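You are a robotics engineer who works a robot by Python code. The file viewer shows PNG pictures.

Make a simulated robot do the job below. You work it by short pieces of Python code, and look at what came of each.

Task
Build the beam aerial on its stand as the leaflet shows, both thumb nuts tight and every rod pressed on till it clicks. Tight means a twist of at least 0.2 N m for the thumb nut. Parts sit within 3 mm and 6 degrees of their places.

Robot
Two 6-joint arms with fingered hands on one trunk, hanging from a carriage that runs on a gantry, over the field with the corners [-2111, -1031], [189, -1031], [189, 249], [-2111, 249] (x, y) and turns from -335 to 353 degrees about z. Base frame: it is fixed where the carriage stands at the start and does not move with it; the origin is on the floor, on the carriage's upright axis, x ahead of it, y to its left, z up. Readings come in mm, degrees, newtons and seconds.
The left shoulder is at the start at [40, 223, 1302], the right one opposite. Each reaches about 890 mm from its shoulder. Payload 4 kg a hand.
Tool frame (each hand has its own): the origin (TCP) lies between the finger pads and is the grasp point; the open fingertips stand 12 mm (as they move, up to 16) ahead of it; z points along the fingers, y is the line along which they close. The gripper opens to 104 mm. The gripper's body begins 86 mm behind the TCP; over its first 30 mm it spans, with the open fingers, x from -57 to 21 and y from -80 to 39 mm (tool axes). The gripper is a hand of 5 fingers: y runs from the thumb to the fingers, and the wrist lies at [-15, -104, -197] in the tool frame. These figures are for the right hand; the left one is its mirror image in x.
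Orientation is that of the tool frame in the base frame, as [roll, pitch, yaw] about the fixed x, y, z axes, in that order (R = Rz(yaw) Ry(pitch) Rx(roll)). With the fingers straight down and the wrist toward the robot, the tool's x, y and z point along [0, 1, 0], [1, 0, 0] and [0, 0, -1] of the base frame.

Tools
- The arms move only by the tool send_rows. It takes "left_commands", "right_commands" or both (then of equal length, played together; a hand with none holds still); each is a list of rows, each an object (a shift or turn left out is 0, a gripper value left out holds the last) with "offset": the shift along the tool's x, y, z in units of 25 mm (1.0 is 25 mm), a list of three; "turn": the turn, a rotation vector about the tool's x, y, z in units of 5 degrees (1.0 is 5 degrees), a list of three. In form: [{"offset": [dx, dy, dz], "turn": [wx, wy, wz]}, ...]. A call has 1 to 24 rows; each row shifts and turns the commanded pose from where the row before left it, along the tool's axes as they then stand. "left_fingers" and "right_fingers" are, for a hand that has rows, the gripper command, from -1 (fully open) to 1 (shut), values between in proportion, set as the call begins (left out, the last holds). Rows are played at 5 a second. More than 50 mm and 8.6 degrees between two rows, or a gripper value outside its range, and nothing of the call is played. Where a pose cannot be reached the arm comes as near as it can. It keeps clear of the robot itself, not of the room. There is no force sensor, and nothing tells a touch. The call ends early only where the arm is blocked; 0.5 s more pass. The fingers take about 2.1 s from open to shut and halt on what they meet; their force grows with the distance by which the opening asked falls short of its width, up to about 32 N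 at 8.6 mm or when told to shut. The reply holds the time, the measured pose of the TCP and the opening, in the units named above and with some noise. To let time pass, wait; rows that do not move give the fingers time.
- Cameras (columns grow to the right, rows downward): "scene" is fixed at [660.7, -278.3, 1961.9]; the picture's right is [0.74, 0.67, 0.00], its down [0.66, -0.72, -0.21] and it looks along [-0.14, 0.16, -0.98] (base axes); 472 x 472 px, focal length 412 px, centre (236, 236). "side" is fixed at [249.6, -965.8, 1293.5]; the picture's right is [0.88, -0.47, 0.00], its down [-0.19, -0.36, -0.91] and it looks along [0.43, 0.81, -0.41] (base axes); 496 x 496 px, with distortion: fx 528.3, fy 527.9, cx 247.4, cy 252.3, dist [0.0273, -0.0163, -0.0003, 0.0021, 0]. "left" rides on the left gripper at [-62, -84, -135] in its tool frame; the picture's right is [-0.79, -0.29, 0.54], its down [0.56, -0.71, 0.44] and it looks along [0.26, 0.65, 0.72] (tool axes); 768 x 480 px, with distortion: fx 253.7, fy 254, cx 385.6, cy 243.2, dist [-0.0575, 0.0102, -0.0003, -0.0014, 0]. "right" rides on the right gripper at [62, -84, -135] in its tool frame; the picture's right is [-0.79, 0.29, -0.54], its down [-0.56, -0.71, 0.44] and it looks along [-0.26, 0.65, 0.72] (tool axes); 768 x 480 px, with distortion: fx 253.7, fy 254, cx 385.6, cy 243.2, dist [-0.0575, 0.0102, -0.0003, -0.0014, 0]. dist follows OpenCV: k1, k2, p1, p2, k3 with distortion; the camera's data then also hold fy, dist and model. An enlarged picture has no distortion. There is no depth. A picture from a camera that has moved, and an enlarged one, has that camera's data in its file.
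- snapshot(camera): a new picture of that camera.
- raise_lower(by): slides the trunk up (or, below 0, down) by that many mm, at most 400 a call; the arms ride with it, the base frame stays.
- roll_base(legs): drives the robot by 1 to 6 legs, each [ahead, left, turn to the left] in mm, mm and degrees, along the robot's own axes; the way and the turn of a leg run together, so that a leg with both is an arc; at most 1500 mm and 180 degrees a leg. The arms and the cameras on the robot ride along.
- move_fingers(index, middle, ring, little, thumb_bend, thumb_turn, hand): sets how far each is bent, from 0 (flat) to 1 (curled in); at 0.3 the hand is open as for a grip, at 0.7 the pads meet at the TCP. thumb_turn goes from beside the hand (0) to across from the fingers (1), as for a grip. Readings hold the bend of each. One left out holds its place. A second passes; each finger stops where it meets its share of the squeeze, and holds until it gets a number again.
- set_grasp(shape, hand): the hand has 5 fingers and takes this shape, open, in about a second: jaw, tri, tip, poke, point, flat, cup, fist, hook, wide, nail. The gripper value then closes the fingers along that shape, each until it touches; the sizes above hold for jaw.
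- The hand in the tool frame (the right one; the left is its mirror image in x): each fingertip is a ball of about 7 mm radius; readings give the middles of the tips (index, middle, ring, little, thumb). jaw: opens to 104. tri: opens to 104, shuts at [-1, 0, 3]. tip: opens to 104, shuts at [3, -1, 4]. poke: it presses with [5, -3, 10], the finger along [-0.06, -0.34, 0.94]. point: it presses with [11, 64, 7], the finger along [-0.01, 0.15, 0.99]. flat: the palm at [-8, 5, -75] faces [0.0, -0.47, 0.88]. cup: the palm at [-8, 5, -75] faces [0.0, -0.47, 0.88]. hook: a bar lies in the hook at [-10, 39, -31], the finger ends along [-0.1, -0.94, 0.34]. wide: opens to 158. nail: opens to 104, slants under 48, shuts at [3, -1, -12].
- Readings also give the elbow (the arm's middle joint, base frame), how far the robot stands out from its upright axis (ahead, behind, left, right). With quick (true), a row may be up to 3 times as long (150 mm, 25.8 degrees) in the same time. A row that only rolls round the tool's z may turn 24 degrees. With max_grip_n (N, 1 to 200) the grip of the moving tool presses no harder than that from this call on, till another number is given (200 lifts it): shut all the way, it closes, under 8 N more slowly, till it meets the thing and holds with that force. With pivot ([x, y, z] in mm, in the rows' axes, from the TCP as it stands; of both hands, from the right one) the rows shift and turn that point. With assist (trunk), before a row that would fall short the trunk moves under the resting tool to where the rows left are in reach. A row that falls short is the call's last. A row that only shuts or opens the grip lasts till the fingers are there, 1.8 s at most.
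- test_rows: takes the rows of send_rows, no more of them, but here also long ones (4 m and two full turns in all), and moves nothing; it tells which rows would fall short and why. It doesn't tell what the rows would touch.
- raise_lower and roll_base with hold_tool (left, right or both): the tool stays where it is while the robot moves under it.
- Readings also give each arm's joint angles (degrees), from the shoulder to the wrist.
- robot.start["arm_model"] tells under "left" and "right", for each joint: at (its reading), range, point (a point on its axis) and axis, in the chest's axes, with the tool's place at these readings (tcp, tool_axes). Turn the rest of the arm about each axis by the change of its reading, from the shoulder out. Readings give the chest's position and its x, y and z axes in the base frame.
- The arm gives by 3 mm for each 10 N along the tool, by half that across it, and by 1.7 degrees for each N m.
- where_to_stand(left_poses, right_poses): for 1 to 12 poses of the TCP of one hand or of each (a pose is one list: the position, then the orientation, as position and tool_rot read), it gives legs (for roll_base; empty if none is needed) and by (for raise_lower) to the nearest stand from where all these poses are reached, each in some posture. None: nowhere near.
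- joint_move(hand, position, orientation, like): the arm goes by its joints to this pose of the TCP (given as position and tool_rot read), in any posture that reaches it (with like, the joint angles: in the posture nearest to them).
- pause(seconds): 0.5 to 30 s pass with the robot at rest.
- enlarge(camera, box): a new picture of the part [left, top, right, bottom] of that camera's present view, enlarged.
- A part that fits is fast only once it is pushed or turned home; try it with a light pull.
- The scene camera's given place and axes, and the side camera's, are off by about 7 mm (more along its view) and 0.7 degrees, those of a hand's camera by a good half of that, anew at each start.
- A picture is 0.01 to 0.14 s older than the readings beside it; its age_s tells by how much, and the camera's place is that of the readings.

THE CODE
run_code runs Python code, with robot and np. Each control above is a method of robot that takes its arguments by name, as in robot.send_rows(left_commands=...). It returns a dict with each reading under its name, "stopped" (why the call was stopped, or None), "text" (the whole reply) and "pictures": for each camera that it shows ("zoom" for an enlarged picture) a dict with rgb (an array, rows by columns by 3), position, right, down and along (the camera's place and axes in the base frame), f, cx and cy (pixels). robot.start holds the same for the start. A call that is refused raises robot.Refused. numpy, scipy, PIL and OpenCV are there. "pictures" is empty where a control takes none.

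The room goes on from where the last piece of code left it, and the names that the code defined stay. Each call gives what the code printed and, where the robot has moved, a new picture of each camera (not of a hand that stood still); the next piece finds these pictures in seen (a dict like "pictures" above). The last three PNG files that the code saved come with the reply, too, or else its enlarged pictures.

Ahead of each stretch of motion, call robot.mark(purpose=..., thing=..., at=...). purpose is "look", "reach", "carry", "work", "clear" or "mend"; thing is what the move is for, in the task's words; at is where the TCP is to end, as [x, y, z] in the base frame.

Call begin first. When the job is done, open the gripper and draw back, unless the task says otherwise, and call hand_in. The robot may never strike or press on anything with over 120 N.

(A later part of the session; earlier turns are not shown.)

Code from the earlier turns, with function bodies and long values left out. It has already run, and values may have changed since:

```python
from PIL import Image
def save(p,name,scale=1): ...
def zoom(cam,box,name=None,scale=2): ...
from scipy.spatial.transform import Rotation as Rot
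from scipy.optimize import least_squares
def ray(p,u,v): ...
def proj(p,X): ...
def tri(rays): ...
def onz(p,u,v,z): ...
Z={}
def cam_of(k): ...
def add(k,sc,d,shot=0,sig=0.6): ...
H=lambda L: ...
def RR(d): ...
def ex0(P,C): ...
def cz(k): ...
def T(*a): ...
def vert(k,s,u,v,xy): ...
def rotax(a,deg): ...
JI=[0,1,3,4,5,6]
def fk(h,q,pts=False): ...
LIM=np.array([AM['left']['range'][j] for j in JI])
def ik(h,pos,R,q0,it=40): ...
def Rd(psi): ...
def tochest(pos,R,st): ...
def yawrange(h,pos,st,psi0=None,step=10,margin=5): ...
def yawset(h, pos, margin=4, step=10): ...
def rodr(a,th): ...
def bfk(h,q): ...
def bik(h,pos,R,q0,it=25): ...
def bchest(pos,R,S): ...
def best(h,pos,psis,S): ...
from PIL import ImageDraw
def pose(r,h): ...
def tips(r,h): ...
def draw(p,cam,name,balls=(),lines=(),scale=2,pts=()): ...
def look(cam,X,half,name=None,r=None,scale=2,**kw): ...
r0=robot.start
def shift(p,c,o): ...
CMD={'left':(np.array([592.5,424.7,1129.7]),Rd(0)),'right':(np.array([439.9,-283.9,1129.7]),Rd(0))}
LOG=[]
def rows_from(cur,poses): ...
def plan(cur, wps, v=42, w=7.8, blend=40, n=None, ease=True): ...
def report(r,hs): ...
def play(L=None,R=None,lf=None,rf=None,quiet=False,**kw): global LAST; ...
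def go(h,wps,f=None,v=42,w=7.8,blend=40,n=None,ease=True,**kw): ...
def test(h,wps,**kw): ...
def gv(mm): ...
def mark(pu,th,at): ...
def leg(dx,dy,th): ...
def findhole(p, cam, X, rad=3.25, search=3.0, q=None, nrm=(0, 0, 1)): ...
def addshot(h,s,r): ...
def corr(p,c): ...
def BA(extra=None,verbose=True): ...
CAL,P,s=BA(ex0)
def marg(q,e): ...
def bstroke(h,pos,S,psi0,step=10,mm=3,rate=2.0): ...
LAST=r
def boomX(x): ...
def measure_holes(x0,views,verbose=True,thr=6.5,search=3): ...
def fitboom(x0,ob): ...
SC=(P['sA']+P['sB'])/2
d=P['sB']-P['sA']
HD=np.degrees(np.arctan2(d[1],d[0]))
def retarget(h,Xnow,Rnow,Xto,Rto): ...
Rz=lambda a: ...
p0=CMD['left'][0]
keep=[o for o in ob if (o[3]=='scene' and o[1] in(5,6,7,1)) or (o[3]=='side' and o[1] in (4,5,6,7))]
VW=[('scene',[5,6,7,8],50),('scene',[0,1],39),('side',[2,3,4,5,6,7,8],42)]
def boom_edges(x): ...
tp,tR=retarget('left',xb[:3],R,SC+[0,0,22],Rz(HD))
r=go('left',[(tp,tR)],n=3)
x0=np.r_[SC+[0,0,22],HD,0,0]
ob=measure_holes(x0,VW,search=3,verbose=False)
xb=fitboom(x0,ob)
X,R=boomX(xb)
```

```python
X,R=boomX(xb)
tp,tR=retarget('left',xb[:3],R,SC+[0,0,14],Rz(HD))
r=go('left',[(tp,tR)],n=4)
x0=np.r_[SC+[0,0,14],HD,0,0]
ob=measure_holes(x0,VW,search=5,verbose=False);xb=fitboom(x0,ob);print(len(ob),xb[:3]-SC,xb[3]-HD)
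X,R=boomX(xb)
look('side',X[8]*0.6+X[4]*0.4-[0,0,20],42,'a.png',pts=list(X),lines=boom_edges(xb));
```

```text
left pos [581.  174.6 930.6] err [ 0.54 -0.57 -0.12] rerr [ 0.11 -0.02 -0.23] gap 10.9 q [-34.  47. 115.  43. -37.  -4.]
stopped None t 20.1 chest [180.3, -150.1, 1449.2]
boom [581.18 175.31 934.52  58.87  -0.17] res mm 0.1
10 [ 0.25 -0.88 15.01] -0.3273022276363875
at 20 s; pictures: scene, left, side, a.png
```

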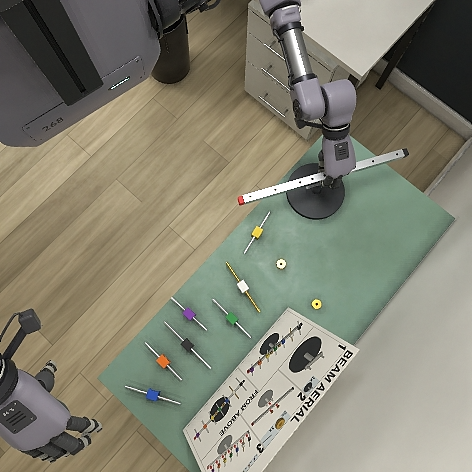

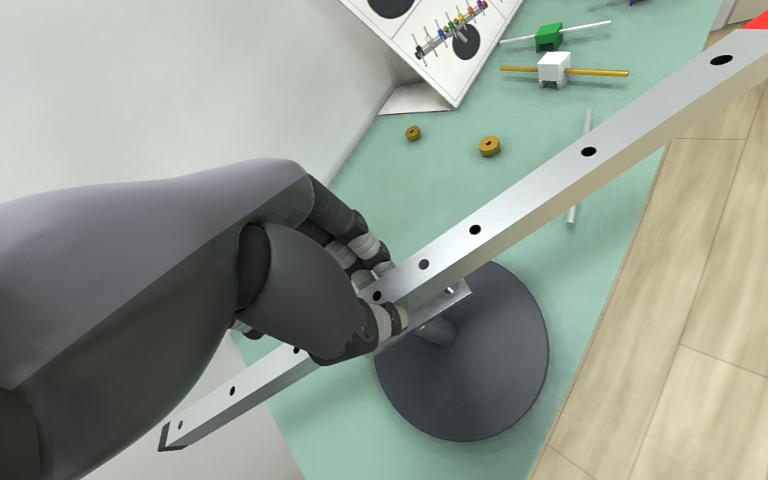

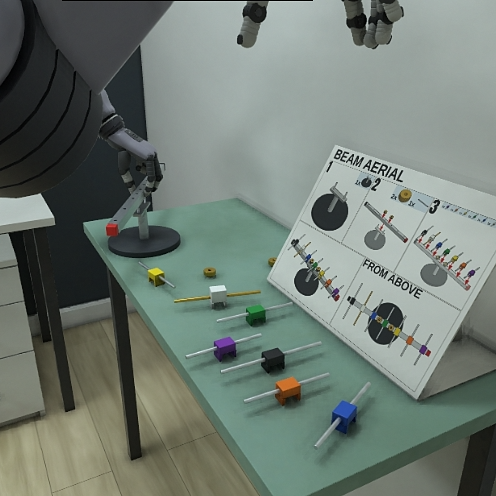

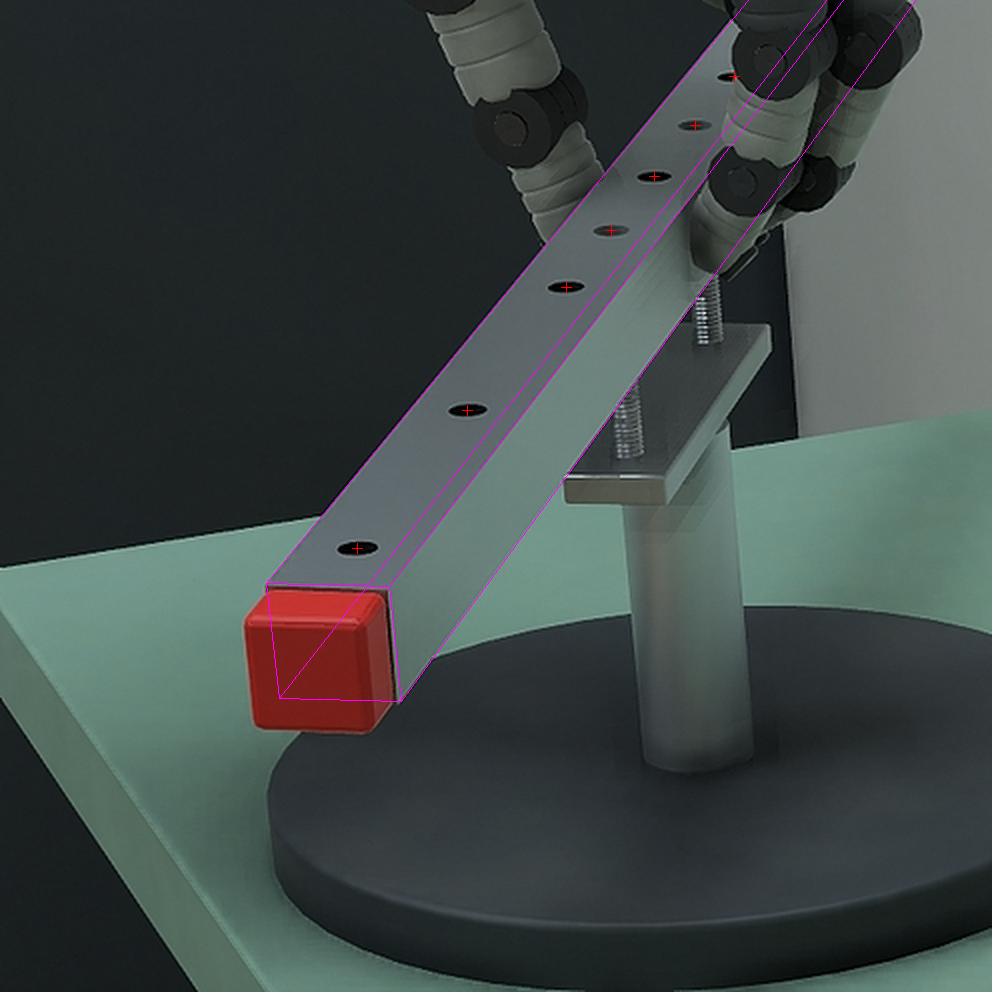

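```python
p,R=CMD['left']
r=go('left',[(p+[-0.2,0.6,-25.5],R)],n=7)
x0=np.r_[SC+[0,0,-10],HD,0,0]
ob=measure_holes(x0,[('scene',[6,7,8],50),('scene',[0,1],39),('side',[4,6,7,8],42)],search=5,verbose=False);xb=fitboom(x0,ob);print(len(ob),xb[:3]-SC,xb[3]-HD)
X,R=boomX(xb)
look('side',X[8]*0.4+X[4]*0.6-[0,0,10],42,'a.png',pts=[P['sA'],P['sB']]);
```

```text
left pos [579.7 174.8 904.4] err [-0.56 -0.97 -0.82] rerr [ 0.   -0.19 -0.12] gap 10.9 q [-32.  42. 111.  44. -38. -11.]
stopped None t 21.8 chest [180.3, -150.1, 1449.2]
boom [581.02 176.37 909.41  58.95  -0.06] res mm 0.26
9 [  0.09   0.18 -10.1 ] -0.25222973006126637
at 22 s; pictures: scene, left, side, a.png
```

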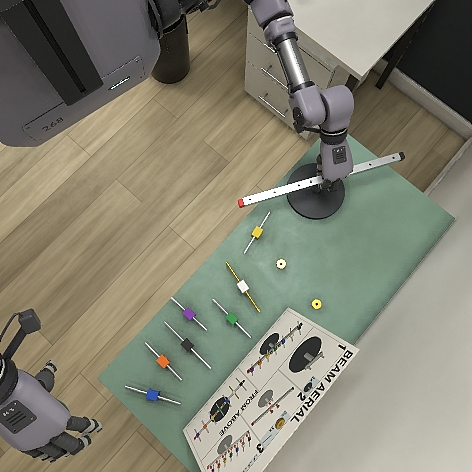

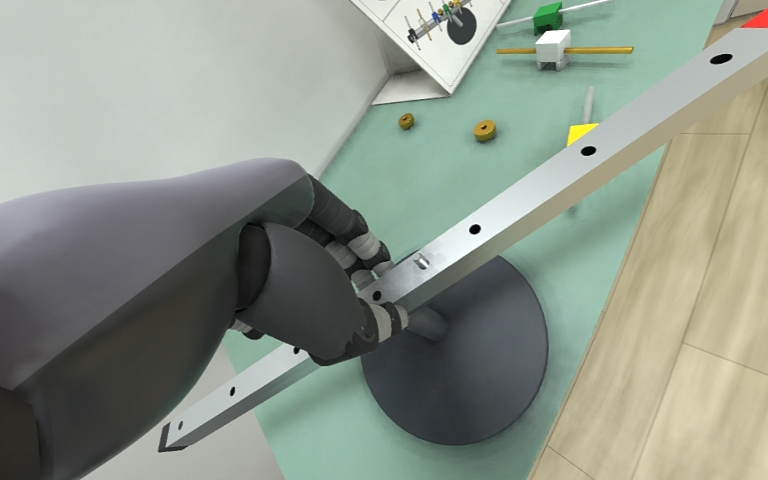

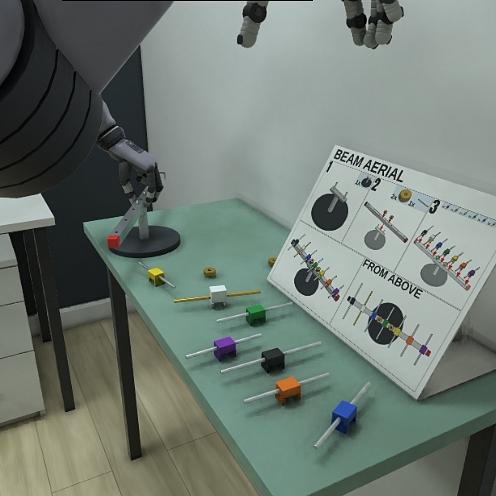

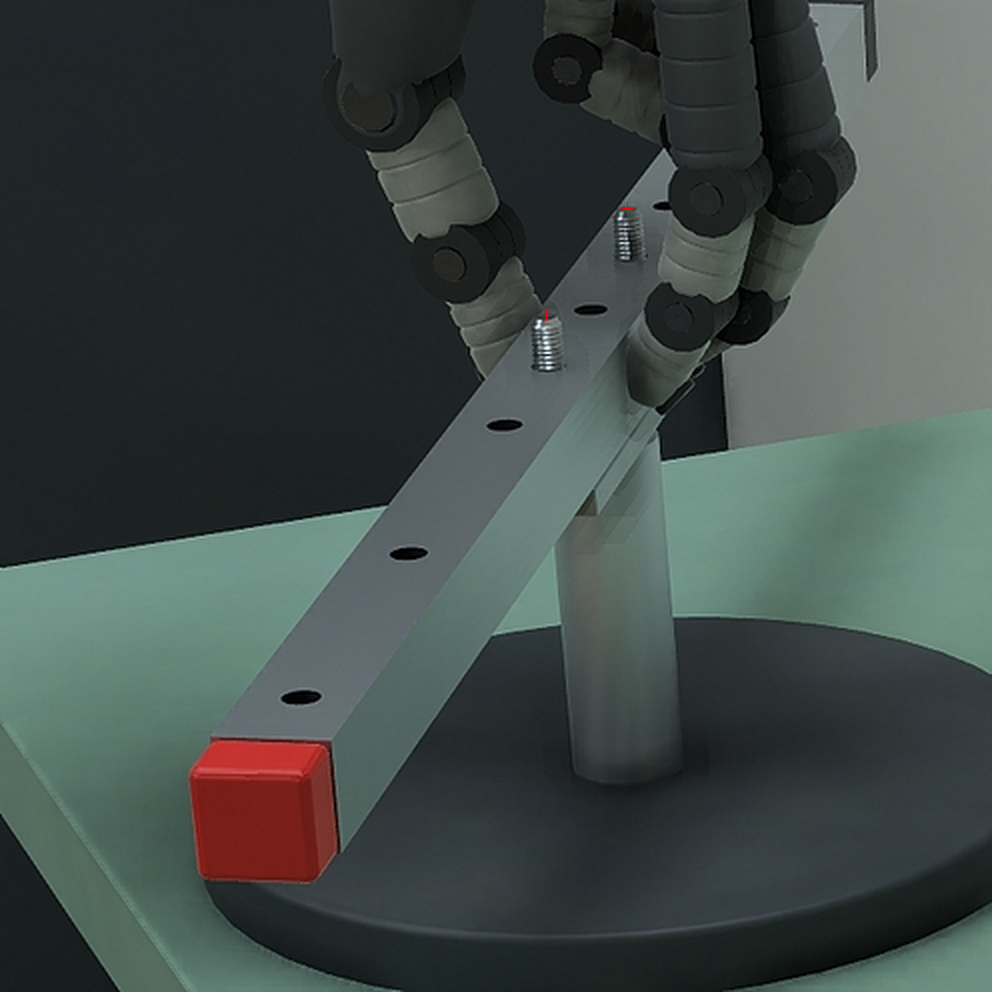

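```python
def ST(r=None):
    r=r or LAST;a=np.array(r['chest axes']);c=r['chest position'];return np.array([[c[0],c[1],np.degrees(np.arctan2(a[0][1],a[0][0])),c[2]]])
def qnow(h): return np.array(LAST[h+'_joint angles'])[JI]
def chk(h,ps,q=None,S=None,show=True):
    S=ST() if S is None else S;q=qnow(h) if q is None else q;Q=[];E=[]
    for p,R in ps:
        q,e=bik(h,*bchest(p,R,S),q,15);q=q[0];Q.append(q);E.append(e[0])
    Q=np.array(Q)
    if show: print(h,len(ps),'rows; max err',round(max(E),1),'min margin',np.minimum(Q-LIM[:,0],LIM[:,1]-Q).min(0).round(),'min|J6|',np.abs(Q[:,4]).min().round(),'max step',np.abs(np.diff(Q,axis=0)).max().round() if len(Q)>1 else 0,'end',Q[-1].round())
    return Q,E
p,R=CMD['left'];NA=P['nA']
GA=np.r_[NA[:2],813.8];RA=Rd(-35)
ps=plan(CMD['left'],[(p+[0,0,55],R),(GA+[0,0,135],RA),(GA+[0,0,40],RA),(GA+[0,0,14],RA)],v=[25,42,35,20],blend=45)
chk('left',ps)
mark('clear','boom',p+[0,0,55])
r=play(L=[CMD['left']],lf=gv(44),quiet=True);print(r['clock'],r['left_finger_gap'])
mark('reach','thumb nut',GA)
r=play(L=ps);print(r['left_fingertips'])
t=tips(r,'left');B=[(x,7) for x in t[:2]]+[(t[4],8)]
look('side',NA+[0,0,10],42,'a.png',balls=B,pts=[NA]);look('scene',NA,39,'b.png',balls=B,pts=[NA]);look('left',NA,110,'c.png',balls=B,pts=[NA]);
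```

```text
left 13 rows; max err 0.0 min margin [ 30.  16.  23. 121.  43. 142.] min|J6| 36.0 max step 12.0 end [ -4.  -6.  89.  12. -51. -30.]
23.4 43.9
left pos [648.4 -55.9 828.2] err [ 1.42 -0.45  0.4 ] rerr [-0.08  0.06 -0.  ] gap 44.1 q [ -4.  -6.  88.  12. -51. -30.]
stopped None t 26.4 chest [180.3, -150.1, 1449.2]
[[-8.2, 29.5, 4.6], [10.8, 30.2, 4.1], [26.5, -7.2, -55.1], [41.5, -9.3, -62.1], [0.2, -29.8, 3.3]]
at 26 s; pictures: scene, left, side, a.png, b.png, c.png
```

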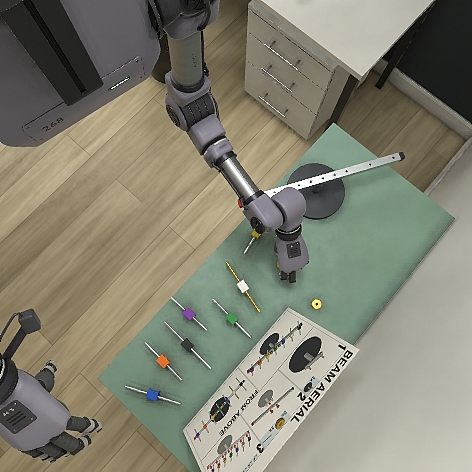

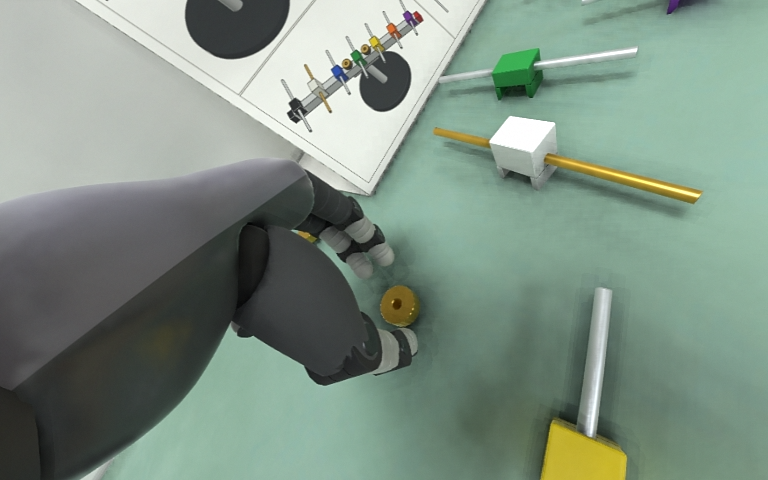

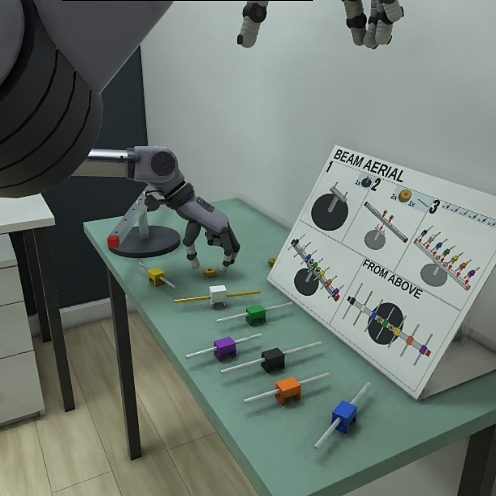

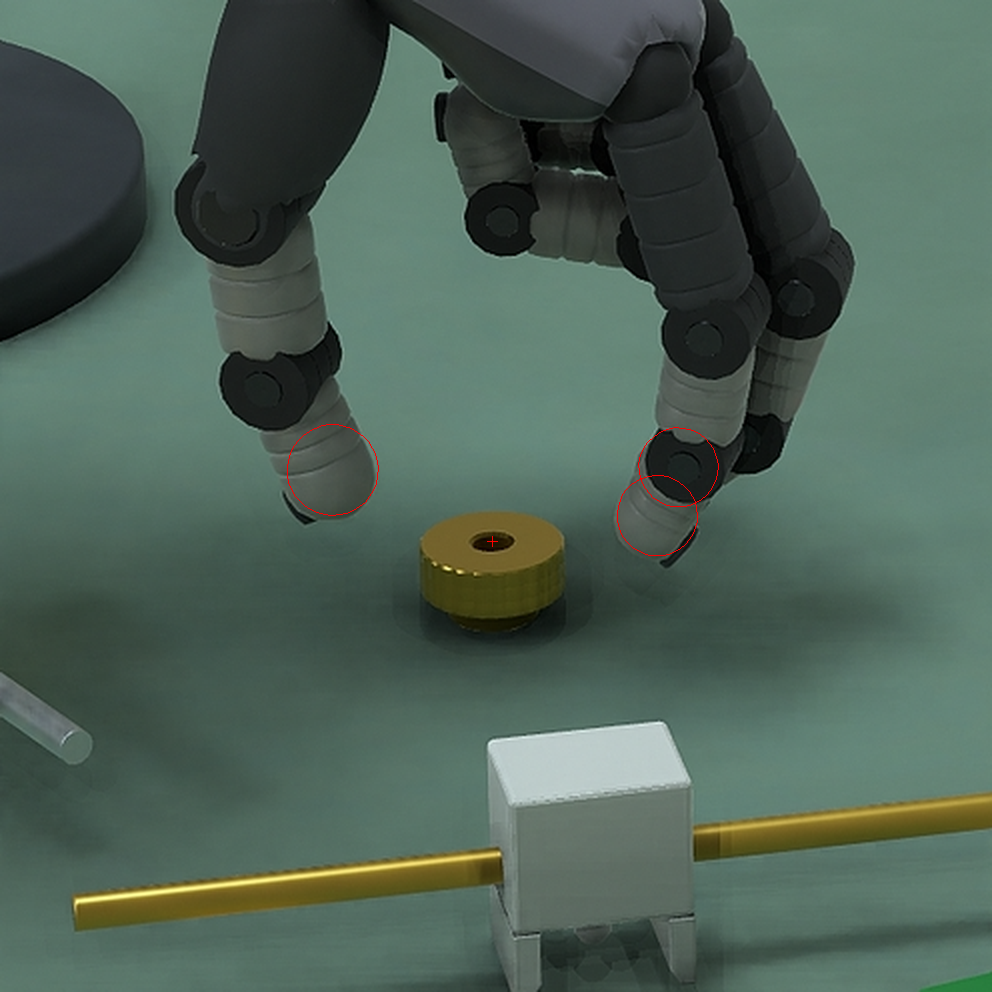

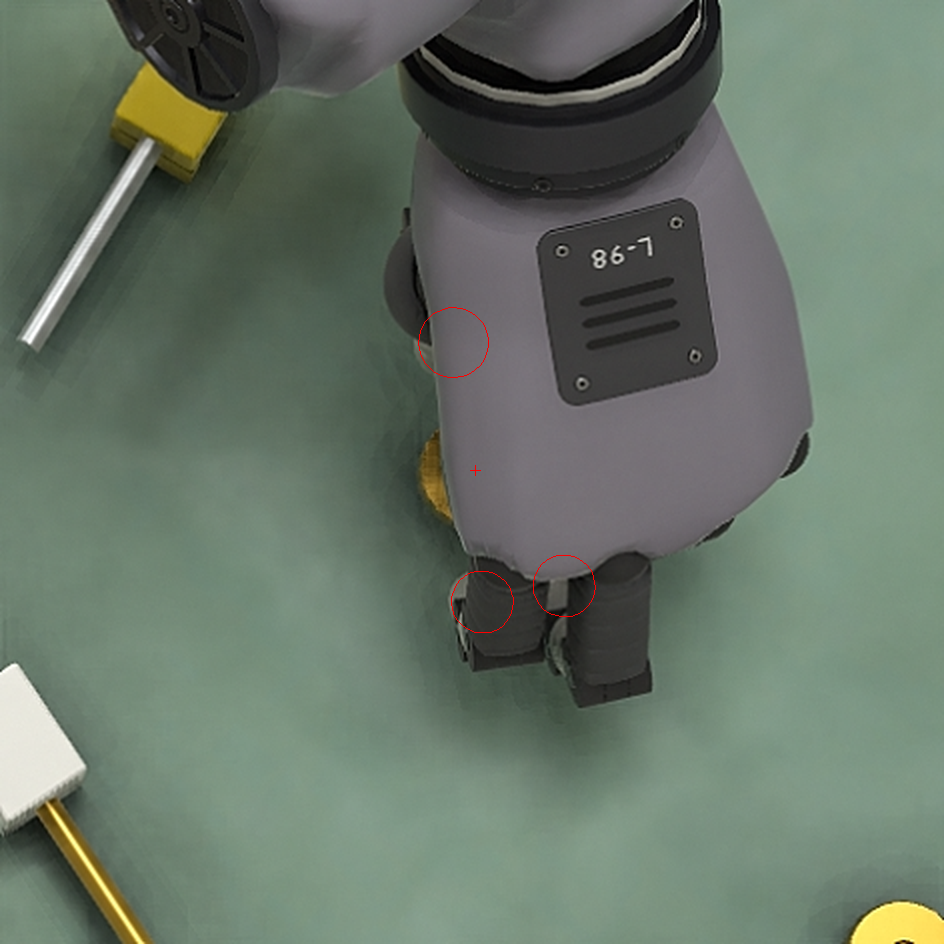

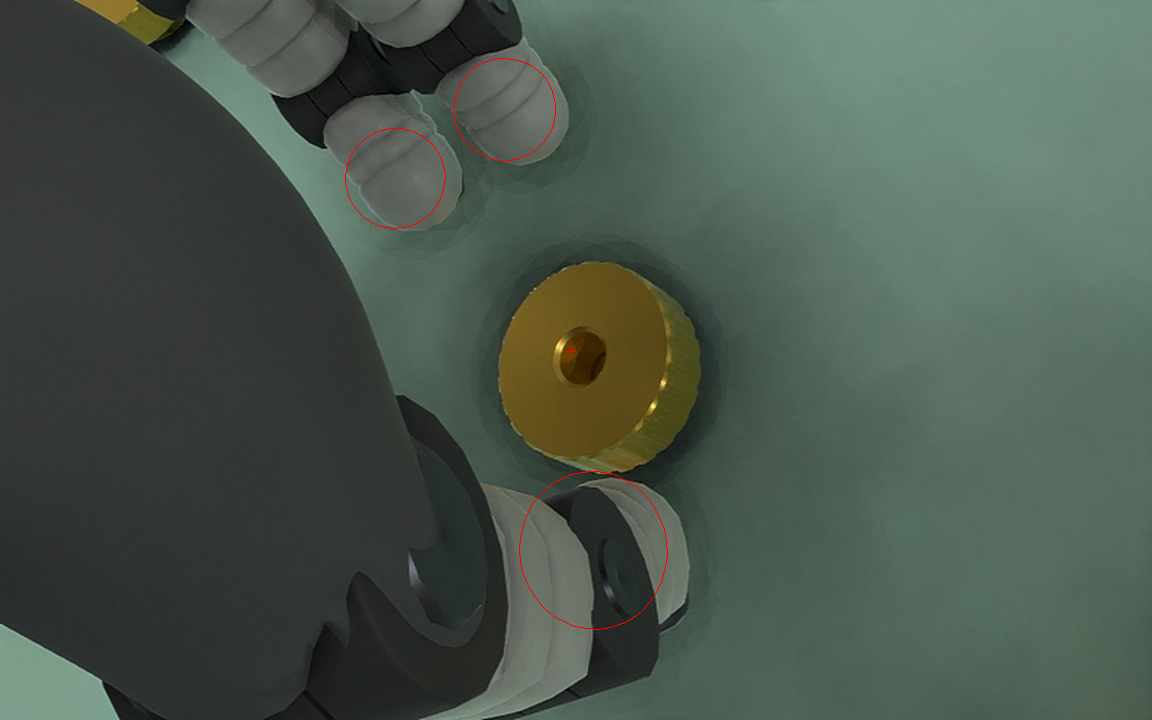

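```python
def camT(p):
    R=np.c_[p['right'],p['down'],p['along']];U,_,Vt=np.linalg.svd(R);return np.array(p['position'],float),U@Vt
MOUNT={}
for h,sx in(('left',-1),('right',1)):
    Rm=np.array([[-0.79,0.29*sx,-0.54*sx],[-0.56*sx,-0.71,0.44],[-0.26*sx,0.65,0.72]]).T
    cp,cR=camT(r0['pictures'][h]);p_,R_=pose(r0,h);print(h,R_.T@(cp-p_),np.round(R_.T@cR,4).tolist())
cp,cR=camT(Z['L1a']);p_,R_=pose(LOG[0],'left');print(R_.T@(cp-p_),np.round(R_.T@cR,4).tolist())
cp,cR=camT(Z['L2a']);p_,R_=pose(LOG[1],'left');print(R_.T@(cp-p_),np.round(R_.T@cR,4).tolist())
pz=look('left',NA,110);cp,cR=camT(pz);p_,R_=pose(LAST,'left');print(R_.T@(cp-p_),np.round(R_.T@cR,4).tolist())
uv,d,sc=findhole(pz,'left',NA,3.8);print(d,sc,onz(corr(pz,CAL['left']),*uv,NA[2])-NA)
print(CMD['left'][1].T@(cp-CMD['left'][0]))
```

```text
left [ -59.46  -83.   -137.2 ] [[-0.7884, 0.5587, 0.2574], [-0.2885, -0.7054, 0.6475], [0.5433, 0.4362, 0.7173]]
right [  63.8   -84.26 -135.25] [[-0.7891, -0.5582, -0.2563], [0.2897, -0.7061, 0.6461], [-0.5416, 0.4356, 0.719]]
[ -60.12  -83.15 -137.36] [[-0.7884, 0.5593, 0.2561], [-0.2886, -0.704, 0.6489], [0.5433, 0.4377, 0.7164]]
[ -61.19  -84.11 -136.59] [[-0.7892, 0.5579, 0.2569], [-0.288, -0.7055, 0.6475], [0.5425, 0.437, 0.7175]]
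[ -61.73  -84.51 -136.49] [[-0.789, 0.5575, 0.2582], [-0.2871, -0.7061, 0.6473], [0.5432, 0.4366, 0.7172]]
[7.85 3.38] 5.30558696840372 [-1.98 -0.19  0.  ]
[ -61.05  -83.09 -137.  ]
at 26 s; pictures: 154_zoom.png
```

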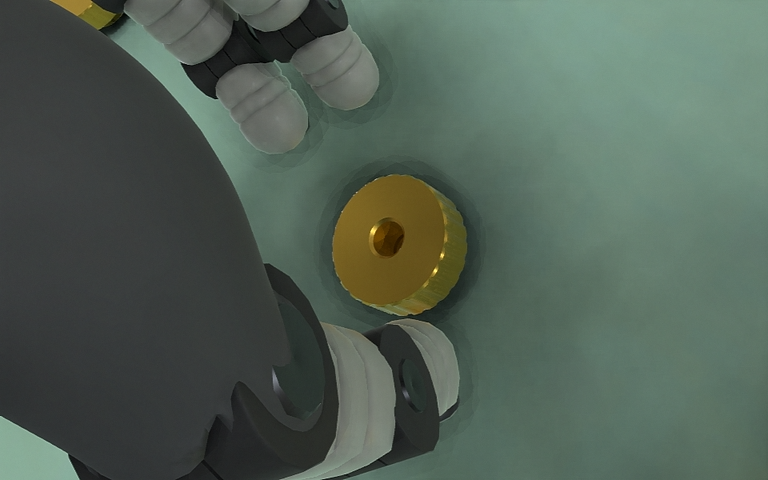

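```python
def mkmount(h,samples):
    ps=[];Rs=[]
    for p,r in samples:
        cp,cR=camT(corr(p,CAL[h]));p_,R_=pose(r,h);ps.append(R_.T@(cp-p_));Rs.append(R_.T@cR)
    return np.mean(ps,0),Rot.from_matrix(Rs).mean().as_matrix()
MOUNT['left']=mkmount('left',[(r0['pictures']['left'],r0),(Z['L1a'],LOG[0])]);MOUNT['right']=mkmount('right',[(r0['pictures']['right'],r0)])
def toolcam(p,h,T=None):
    # the hand camera placed by its mount on the tool pose T (default: in the tool frame)
    q=corr(p,CAL[h]);mp,mR=MOUNT[h];tp,tR=T if T is not None else (np.zeros(3),np.eye(3))
    q['position']=tp+tR@mp;q['right'],q['down'],q['along']=(tR@mR).T;return q
def drawq(p,q,name,balls=(),lines=(),pts=(),scale=None):
    scale=scale or (2 if p['rgb'].shape[1]<600 else 1.5)
    im=Image.fromarray(p['rgb']);im=im.resize((int(im.width*scale),int(im.height*scale)),Image.LANCZOS);d=ImageDraw.Draw(im)
    for X,rad in balls:
        v=np.array(X)-q['position'];n=v/np.linalg.norm(v);a=np.cross(n,[0.1,0.2,1]);a/=np.linalg.norm(a);b=np.cross(n,a)
        th=np.linspace(0,2*np.pi,40)[:,None];uv=proj(q,X+rad*(np.cos(th)*a+np.sin(th)*b))*scale;d.line([tuple(x) for x in uv],fill=(255,0,0))
    for L in lines:
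        uv=proj(q,np.array(L))*scale;d.line([tuple(x) for x in uv],fill=(255,0,255))
    for X in pts:
        u,v=proj(q,X)*scale;d.line([(u-7,v),(u+7,v)],fill=(0,255,255));d.line([(u,v-7),(u,v+7)],fill=(0,255,255))
    im.save(name)
TH=np.linspace(0,2*np.pi,49)
def circ(c,r,n=(0,0,1)):
    n=np.array(n,float);n/=np.linalg.norm(n);a=np.cross([0,1,0],n);a/=np.linalg.norm(a);b=np.cross(n,a)
    return np.array(c)+r*(np.cos(TH)[:,None]*a+np.sin(TH)[:,None]*b)
GA=np.array([645.2,-55.3,813.3])
r=go('left',[(GA,RA)],n=3,quiet=True)
r=play(L=[CMD['left']],lf=1.0,max_grip_n=12);print(r['left_fingertips'],r['left_bend'])
look('side',NA,42,'a.png',lines=[circ(NA,12.8)]);pz=look('left',NA,100)
p_,R_=pose(r,'left');q=toolcam(pz,'left',(p_,R_));t=tips(r,'left')
drawq(pz,q,'b.png',balls=[(x,7) for x in t[:2]]+[(t[4],8)],lines=[circ(NA,12.8),circ(NA,3.8)])
```

```text
left pos [645.4 -54.4 812. ] err [ 0.2  0.9 -1.3] rerr [-0.14 -0.02  0.  ] gap 18.9 q [ -4.  -5.  86.  13. -48. -31.]
stopped None t 28.7 chest [180.3, -150.1, 1449.2]
[[-6.9, 12.8, 3.7], [10.5, 14.8, 3.2], [25.9, -6.8, -56.3], [41.5, -9.3, -62.1], [0.3, -20.4, 3.0]] [0.65, 0.64, 0.95, 0.96, 0.61, 1.0]
at 29 s; pictures: scene, left, side, a.png, b.png
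```

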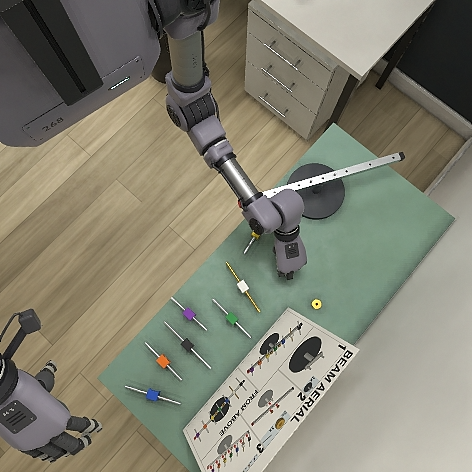

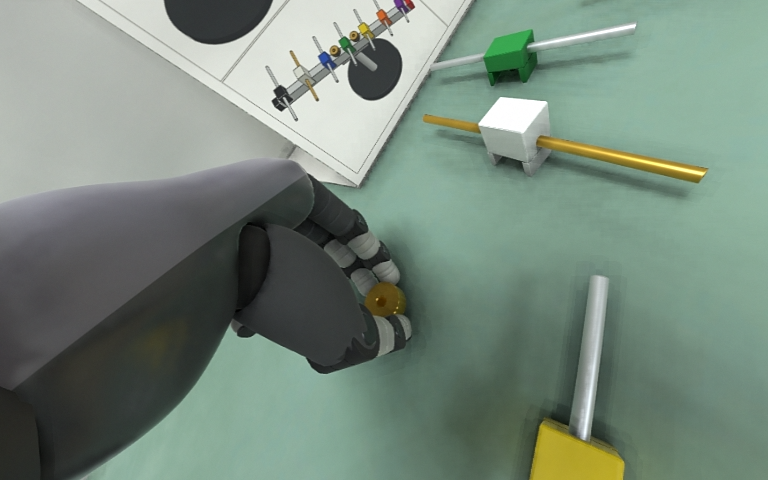

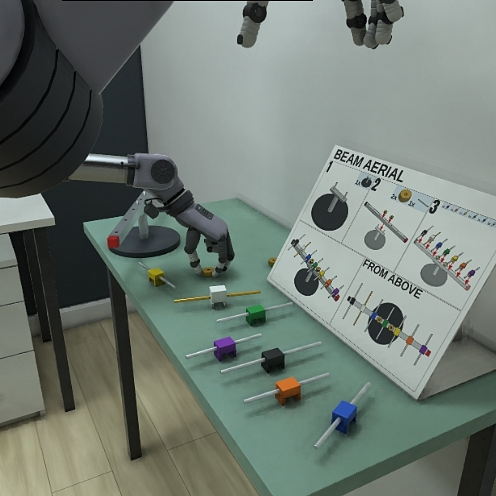

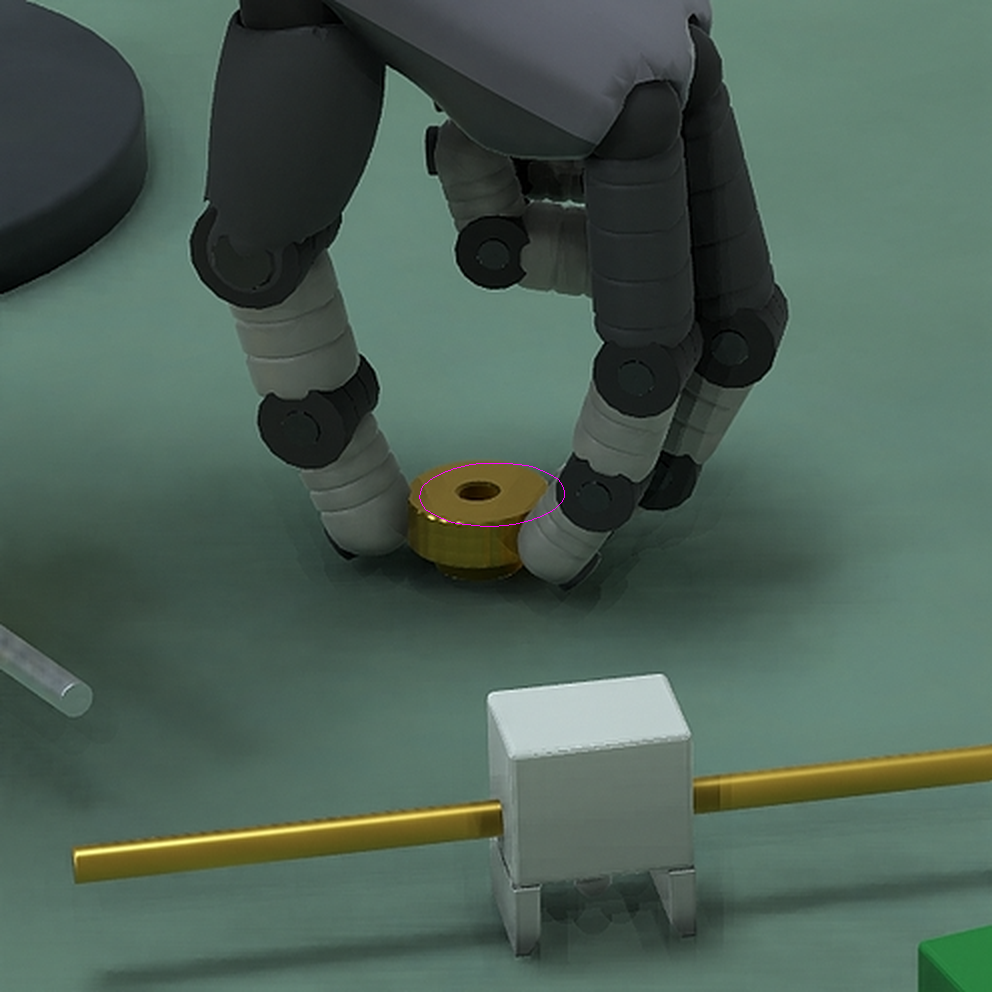

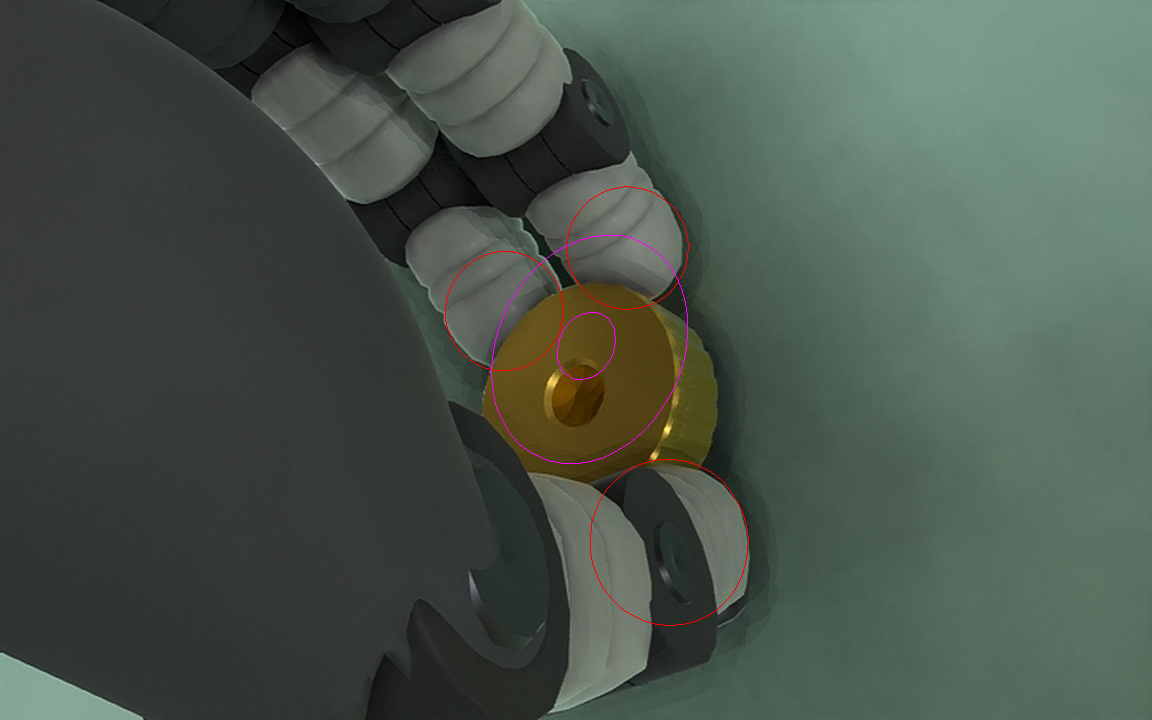

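```python
o,d=ray(toolcam(pz,'left'),575/1.5,393/1.5);NT=o+d*(-0.3-o[2])/d[2];print('nut top in tool',NT)
sB=P['sB'];sA=P['sA']
PS0=45;Rh=Rd(PS0);tp=sB+[0,0,13.6+6]-Rh@NT
p=CMD['left'][0]
ps=plan(CMD['left'],[(p+[0,0,70],RA),(np.r_[p[:2]*0.7+tp[:2]*0.3,tp[2]+22],Rd(-12)),(tp+[0,0,22],Rh),(tp,Rh)],v=[30,42,42,14],blend=45)
chk('left',ps)
mark('carry','thumb nut',tp-[0,0,7])
r=play(L=ps);print(r['left_fingertips'])
N0=sB+[0,0,19.6]
def nutlines(c,n=(0,0,1)):
    n=np.array(n,float);n/=np.linalg.norm(n)
    return [circ(c,12.8,n),circ(c,3.8,n),circ(c-9*n,12.8,n),circ(c-13.6*n,8,n)]
Z['S_n']=look('side',N0,42,'a.png',pts=[sB]);Z['C_n']=look('scene',N0,39,'b.png',pts=[sB]);Z['L_n']=look('left',N0+[-8,-8,0],110,'c.png')
```

```text
nut top in tool [ 3.42 -2.   -0.3 ]
left 16 rows; max err 0.0 min margin [ 46.  17.  26. 147.  38. 104.] min|J6| 51.0 max step 9.0 end [-20.  18. 111. -17. -74.  68.]
left pos [602.2 204.  939.6] err [-0.02 -0.47  0.8 ] rerr [-0.14 -0.28  0.1 ] gap 16.1 q [-20.  18. 111. -17. -74.  69.]
stopped None t 32.4 chest [180.4, -150.1, 1449.2]
[[-5.7, 9.8, 3.9], [9.6, 14.8, 4.0], [26.9, -5.1, -64.8], [42.8, -6.9, -69.4], [1.6, -17.6, 2.9]]
at 32 s; pictures: scene, left, side, a.png, b.png, c.png
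```

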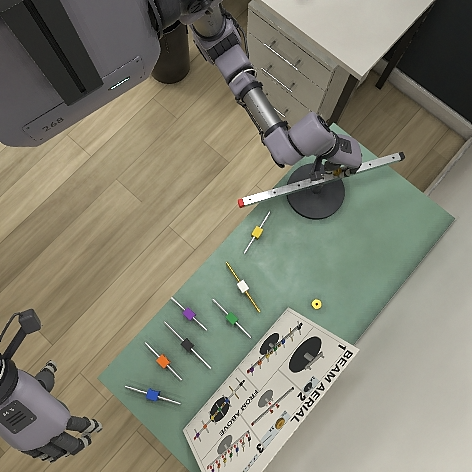

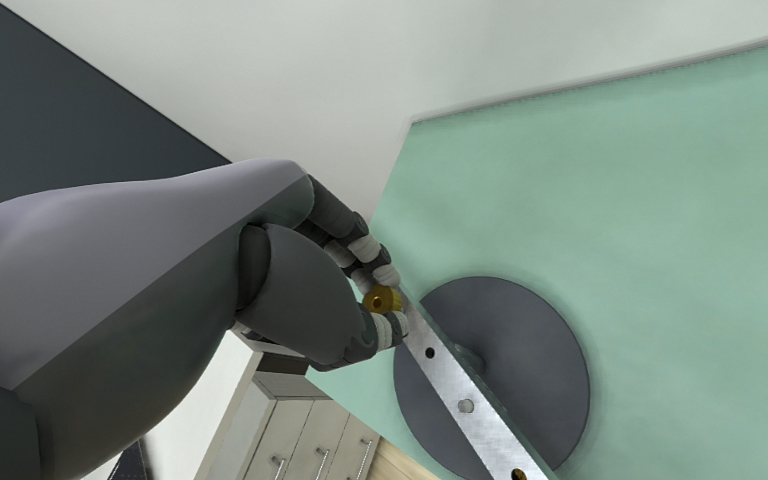

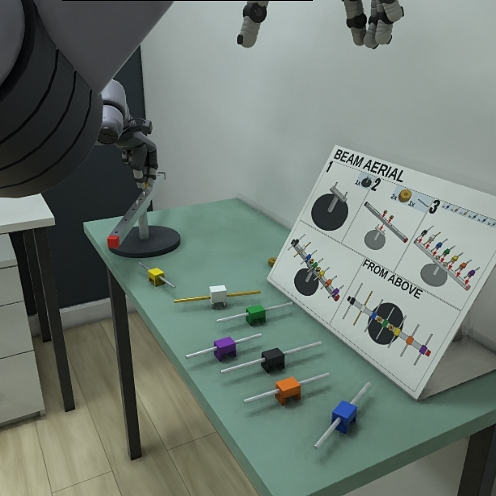

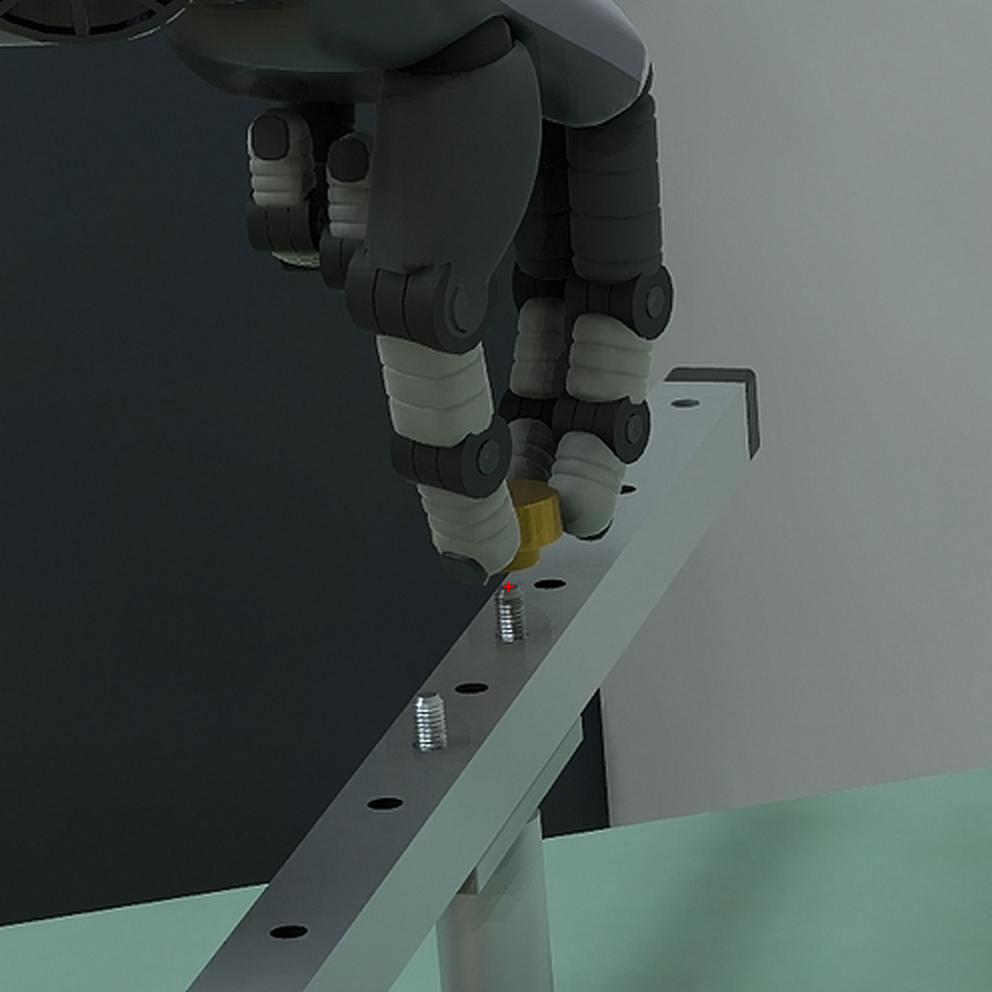

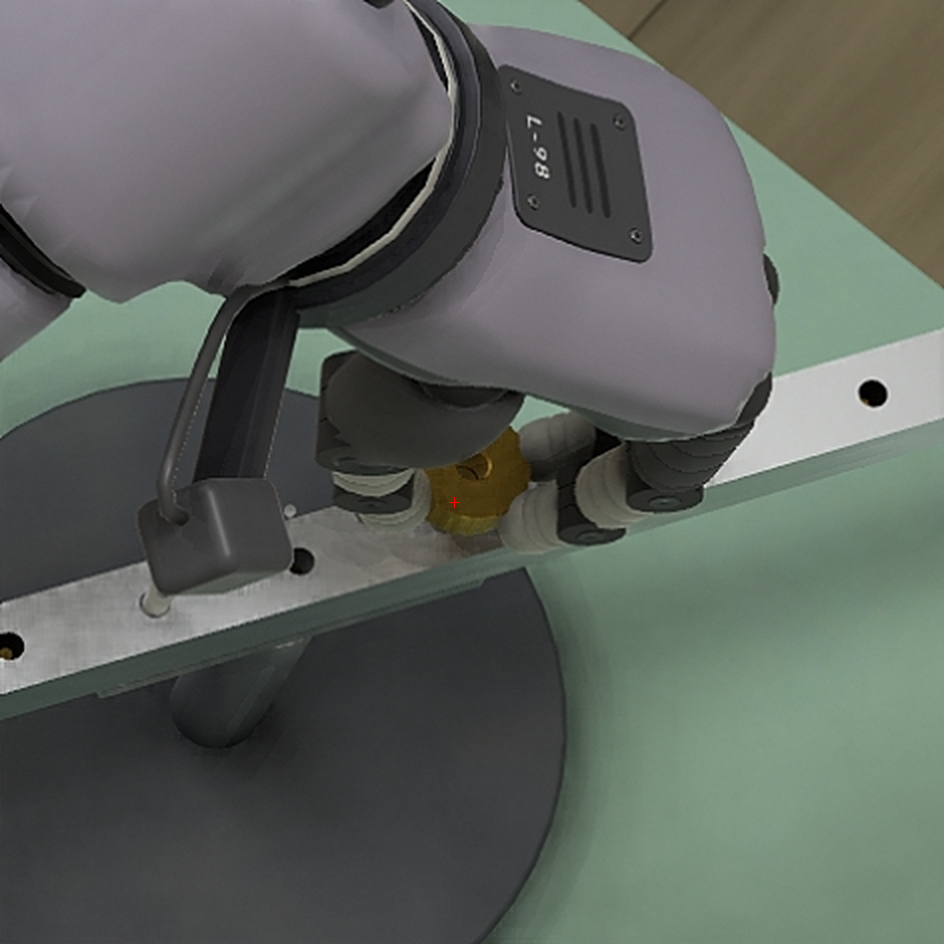

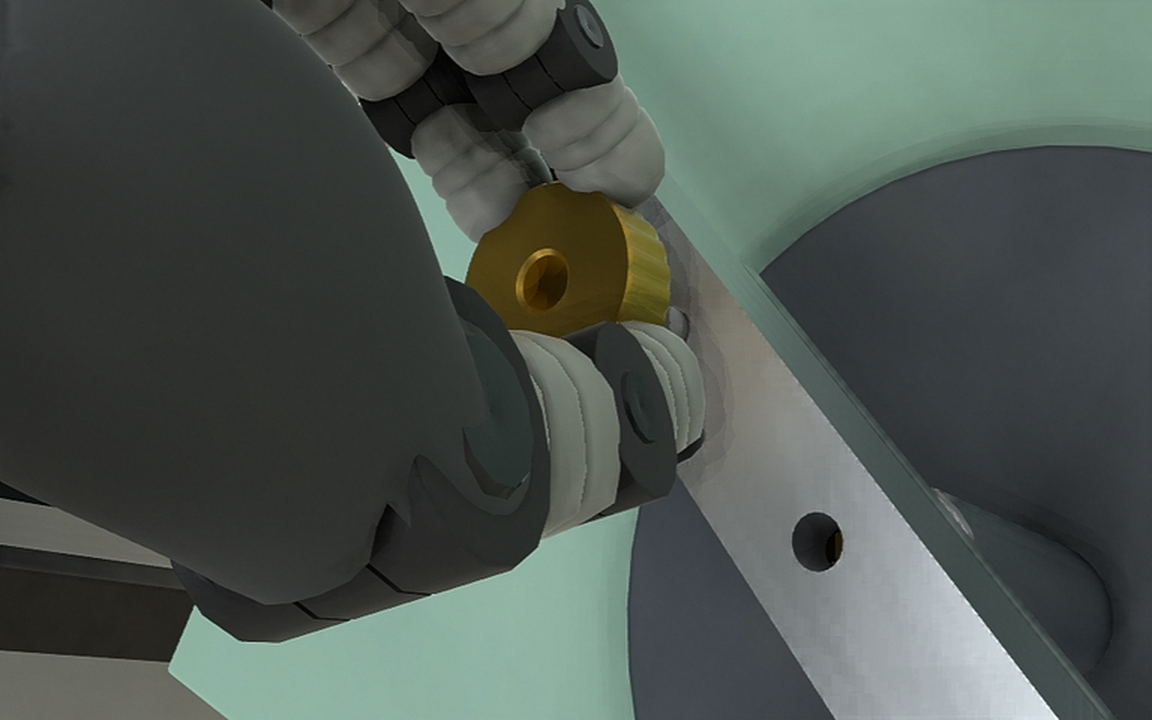

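```python
XB=np.array([581.0,176.3,909.4,58.97,0,0]);HB,_=boomX(XB)
def handpose(h,r,feats,verbose=True,extra=()):
    # TCP pose from the hand camera: feats are (world point, hole radius); turn is taken from the readings with a prior
    p0,R0=pose(r,h);ob=list(extra)
    base=robot.snapshot(camera=h)['pictures'][h]
    for X,rad in feats:
        q=toolcam(base,h,(p0,R0));u,v=proj(q,X)
        if not(8<u<760 and 8<v<472) or (X-q['position'])@q['along']<20: continue
        u=np.clip(u,66,702);v=np.clip(v,41,439)
        p=zoom(h,[int(u-65),int(v-40),int(u+65),int(v+40)])
        uv,d,sc=findhole(p,h,X,rad,search=3,q=toolcam(p,h,(p0,R0)))
        if verbose:print('  feat',X,d,round(sc,1))
        if sc>6: ob.append((p,X,uv))
    def T(x): return p0+x[3:],Rot.from_rotvec(np.radians(x[:3])).as_matrix()@R0
    def f(x):
        res=[]
        for p,X,uv in ob:
            q=toolcam(p,h,T(x));res+=list((proj(q,X)-uv)*np.linalg.norm(X-q['position'])/q['f']/0.12)
        return np.r_[res,x[:3]/0.12,x[3:]/0.8]
    s=least_squares(f,np.zeros(6),loss='soft_l1',f_scale=2)
    if verbose:print('hand',T(s.x)[0],'corr',s.x,'n',len(ob),'res',(np.abs(s.fun[:-6]).max()*0.12).round(2) if ob else None)
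    return T(s.x)
TL=handpose('left',LAST,[(HB[4],3.25),(HB[6],3.25)])
qL=toolcam(Z['L_n'],'left',TL);qC=corr(Z['C_n'],CAL['scene']);qS=corr(Z['S_n'],CAL['side'])
N,e=tri([ray(qL,542/1.5,281/1.5),ray(qC,474/2,465/2)]);print(N,e,N-sB,'in tool',TL[1].T@(N-TL[0]))
def crop(p,q,X,half_mm,lines=(),pts=(),size=600):
    u,v=proj(q,X);h=half_mm*q['f']/((np.array(X)-q['position'])@q['along']);s=size/(2*h)
    im=Image.fromarray(p['rgb']).transform((size,size),Image.EXTENT,(u-h,v-h,u+h,v+h),Image.BICUBIC);d=ImageDraw.Draw(im)
    for L in lines:
        uv=(proj(q,np.array(L))-[u-h,v-h])*s;d.line([tuple(x) for x in uv],fill=(255,0,255))
    for Y in pts:
        a,b=(proj(q,Y)-[u-h,v-h])*s;d.line([(a-7,b),(a+7,b)],fill=(0,255,255));d.line([(a,b-7),(a,b+7)],fill=(0,255,255))
    return np.array(im)
def sheet(name,ims,gain=1.0): Image.fromarray(np.clip(np.hstack(ims)*gain,0,255).astype(np.uint8)).save(name)
sheet('a.png',[crop(p,q,N-[0,0,8],26,nutlines(N),[sB],520) for p,q in((Z['L_n'],qL),(Z['C_n'],qC),(Z['S_n'],qS))],1.5)
```

```text
feat [581.  176.3 909.4] [-18.38  -0.78] 9.4
hand [602.81 202.3  939.01] corr [-0.01 -0.01  0.02  0.61 -1.7  -0.59] n 1 res 0.03
[597.27 205.57 939.85] [0.06, 0.06] [-1.11  0.09 20.35] in tool [ 6.23 -1.59 -0.88]
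at 32 s; pictures: a.png
```

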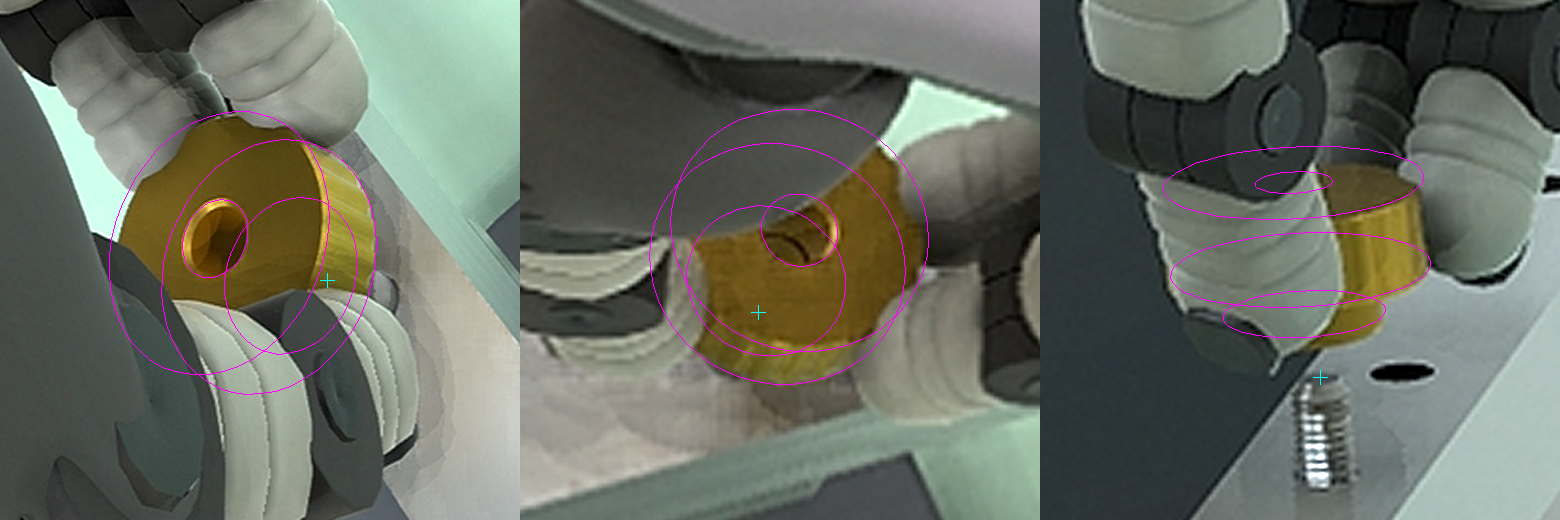

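```python
def nutlines(c,n=(0,0,1),R=12.6,h1=8.3,h2=13.6,rc=7.6):
    n=np.array(n,float);n/=np.linalg.norm(n)
    return [circ(c,R-0.3,n),circ(c,3.8,n),circ(c-h1*n,R,n),circ(c-h2*n,rc,n)]
sheet('a.png',[crop(Z[k],cz(k),NA-[0,0,6],18,nutlines(NA),[],700) for k in('S_nut','C_nut')],1.3)
sheet('b.png',[crop(p,q,N-[0,0,6],20,[],[],520) for p,q in((Z['L_n'],qL),(Z['C_n'],qC),(Z['S_n'],qS))],1.6)
```

```text
at 32 s; pictures: a.png, b.png
```

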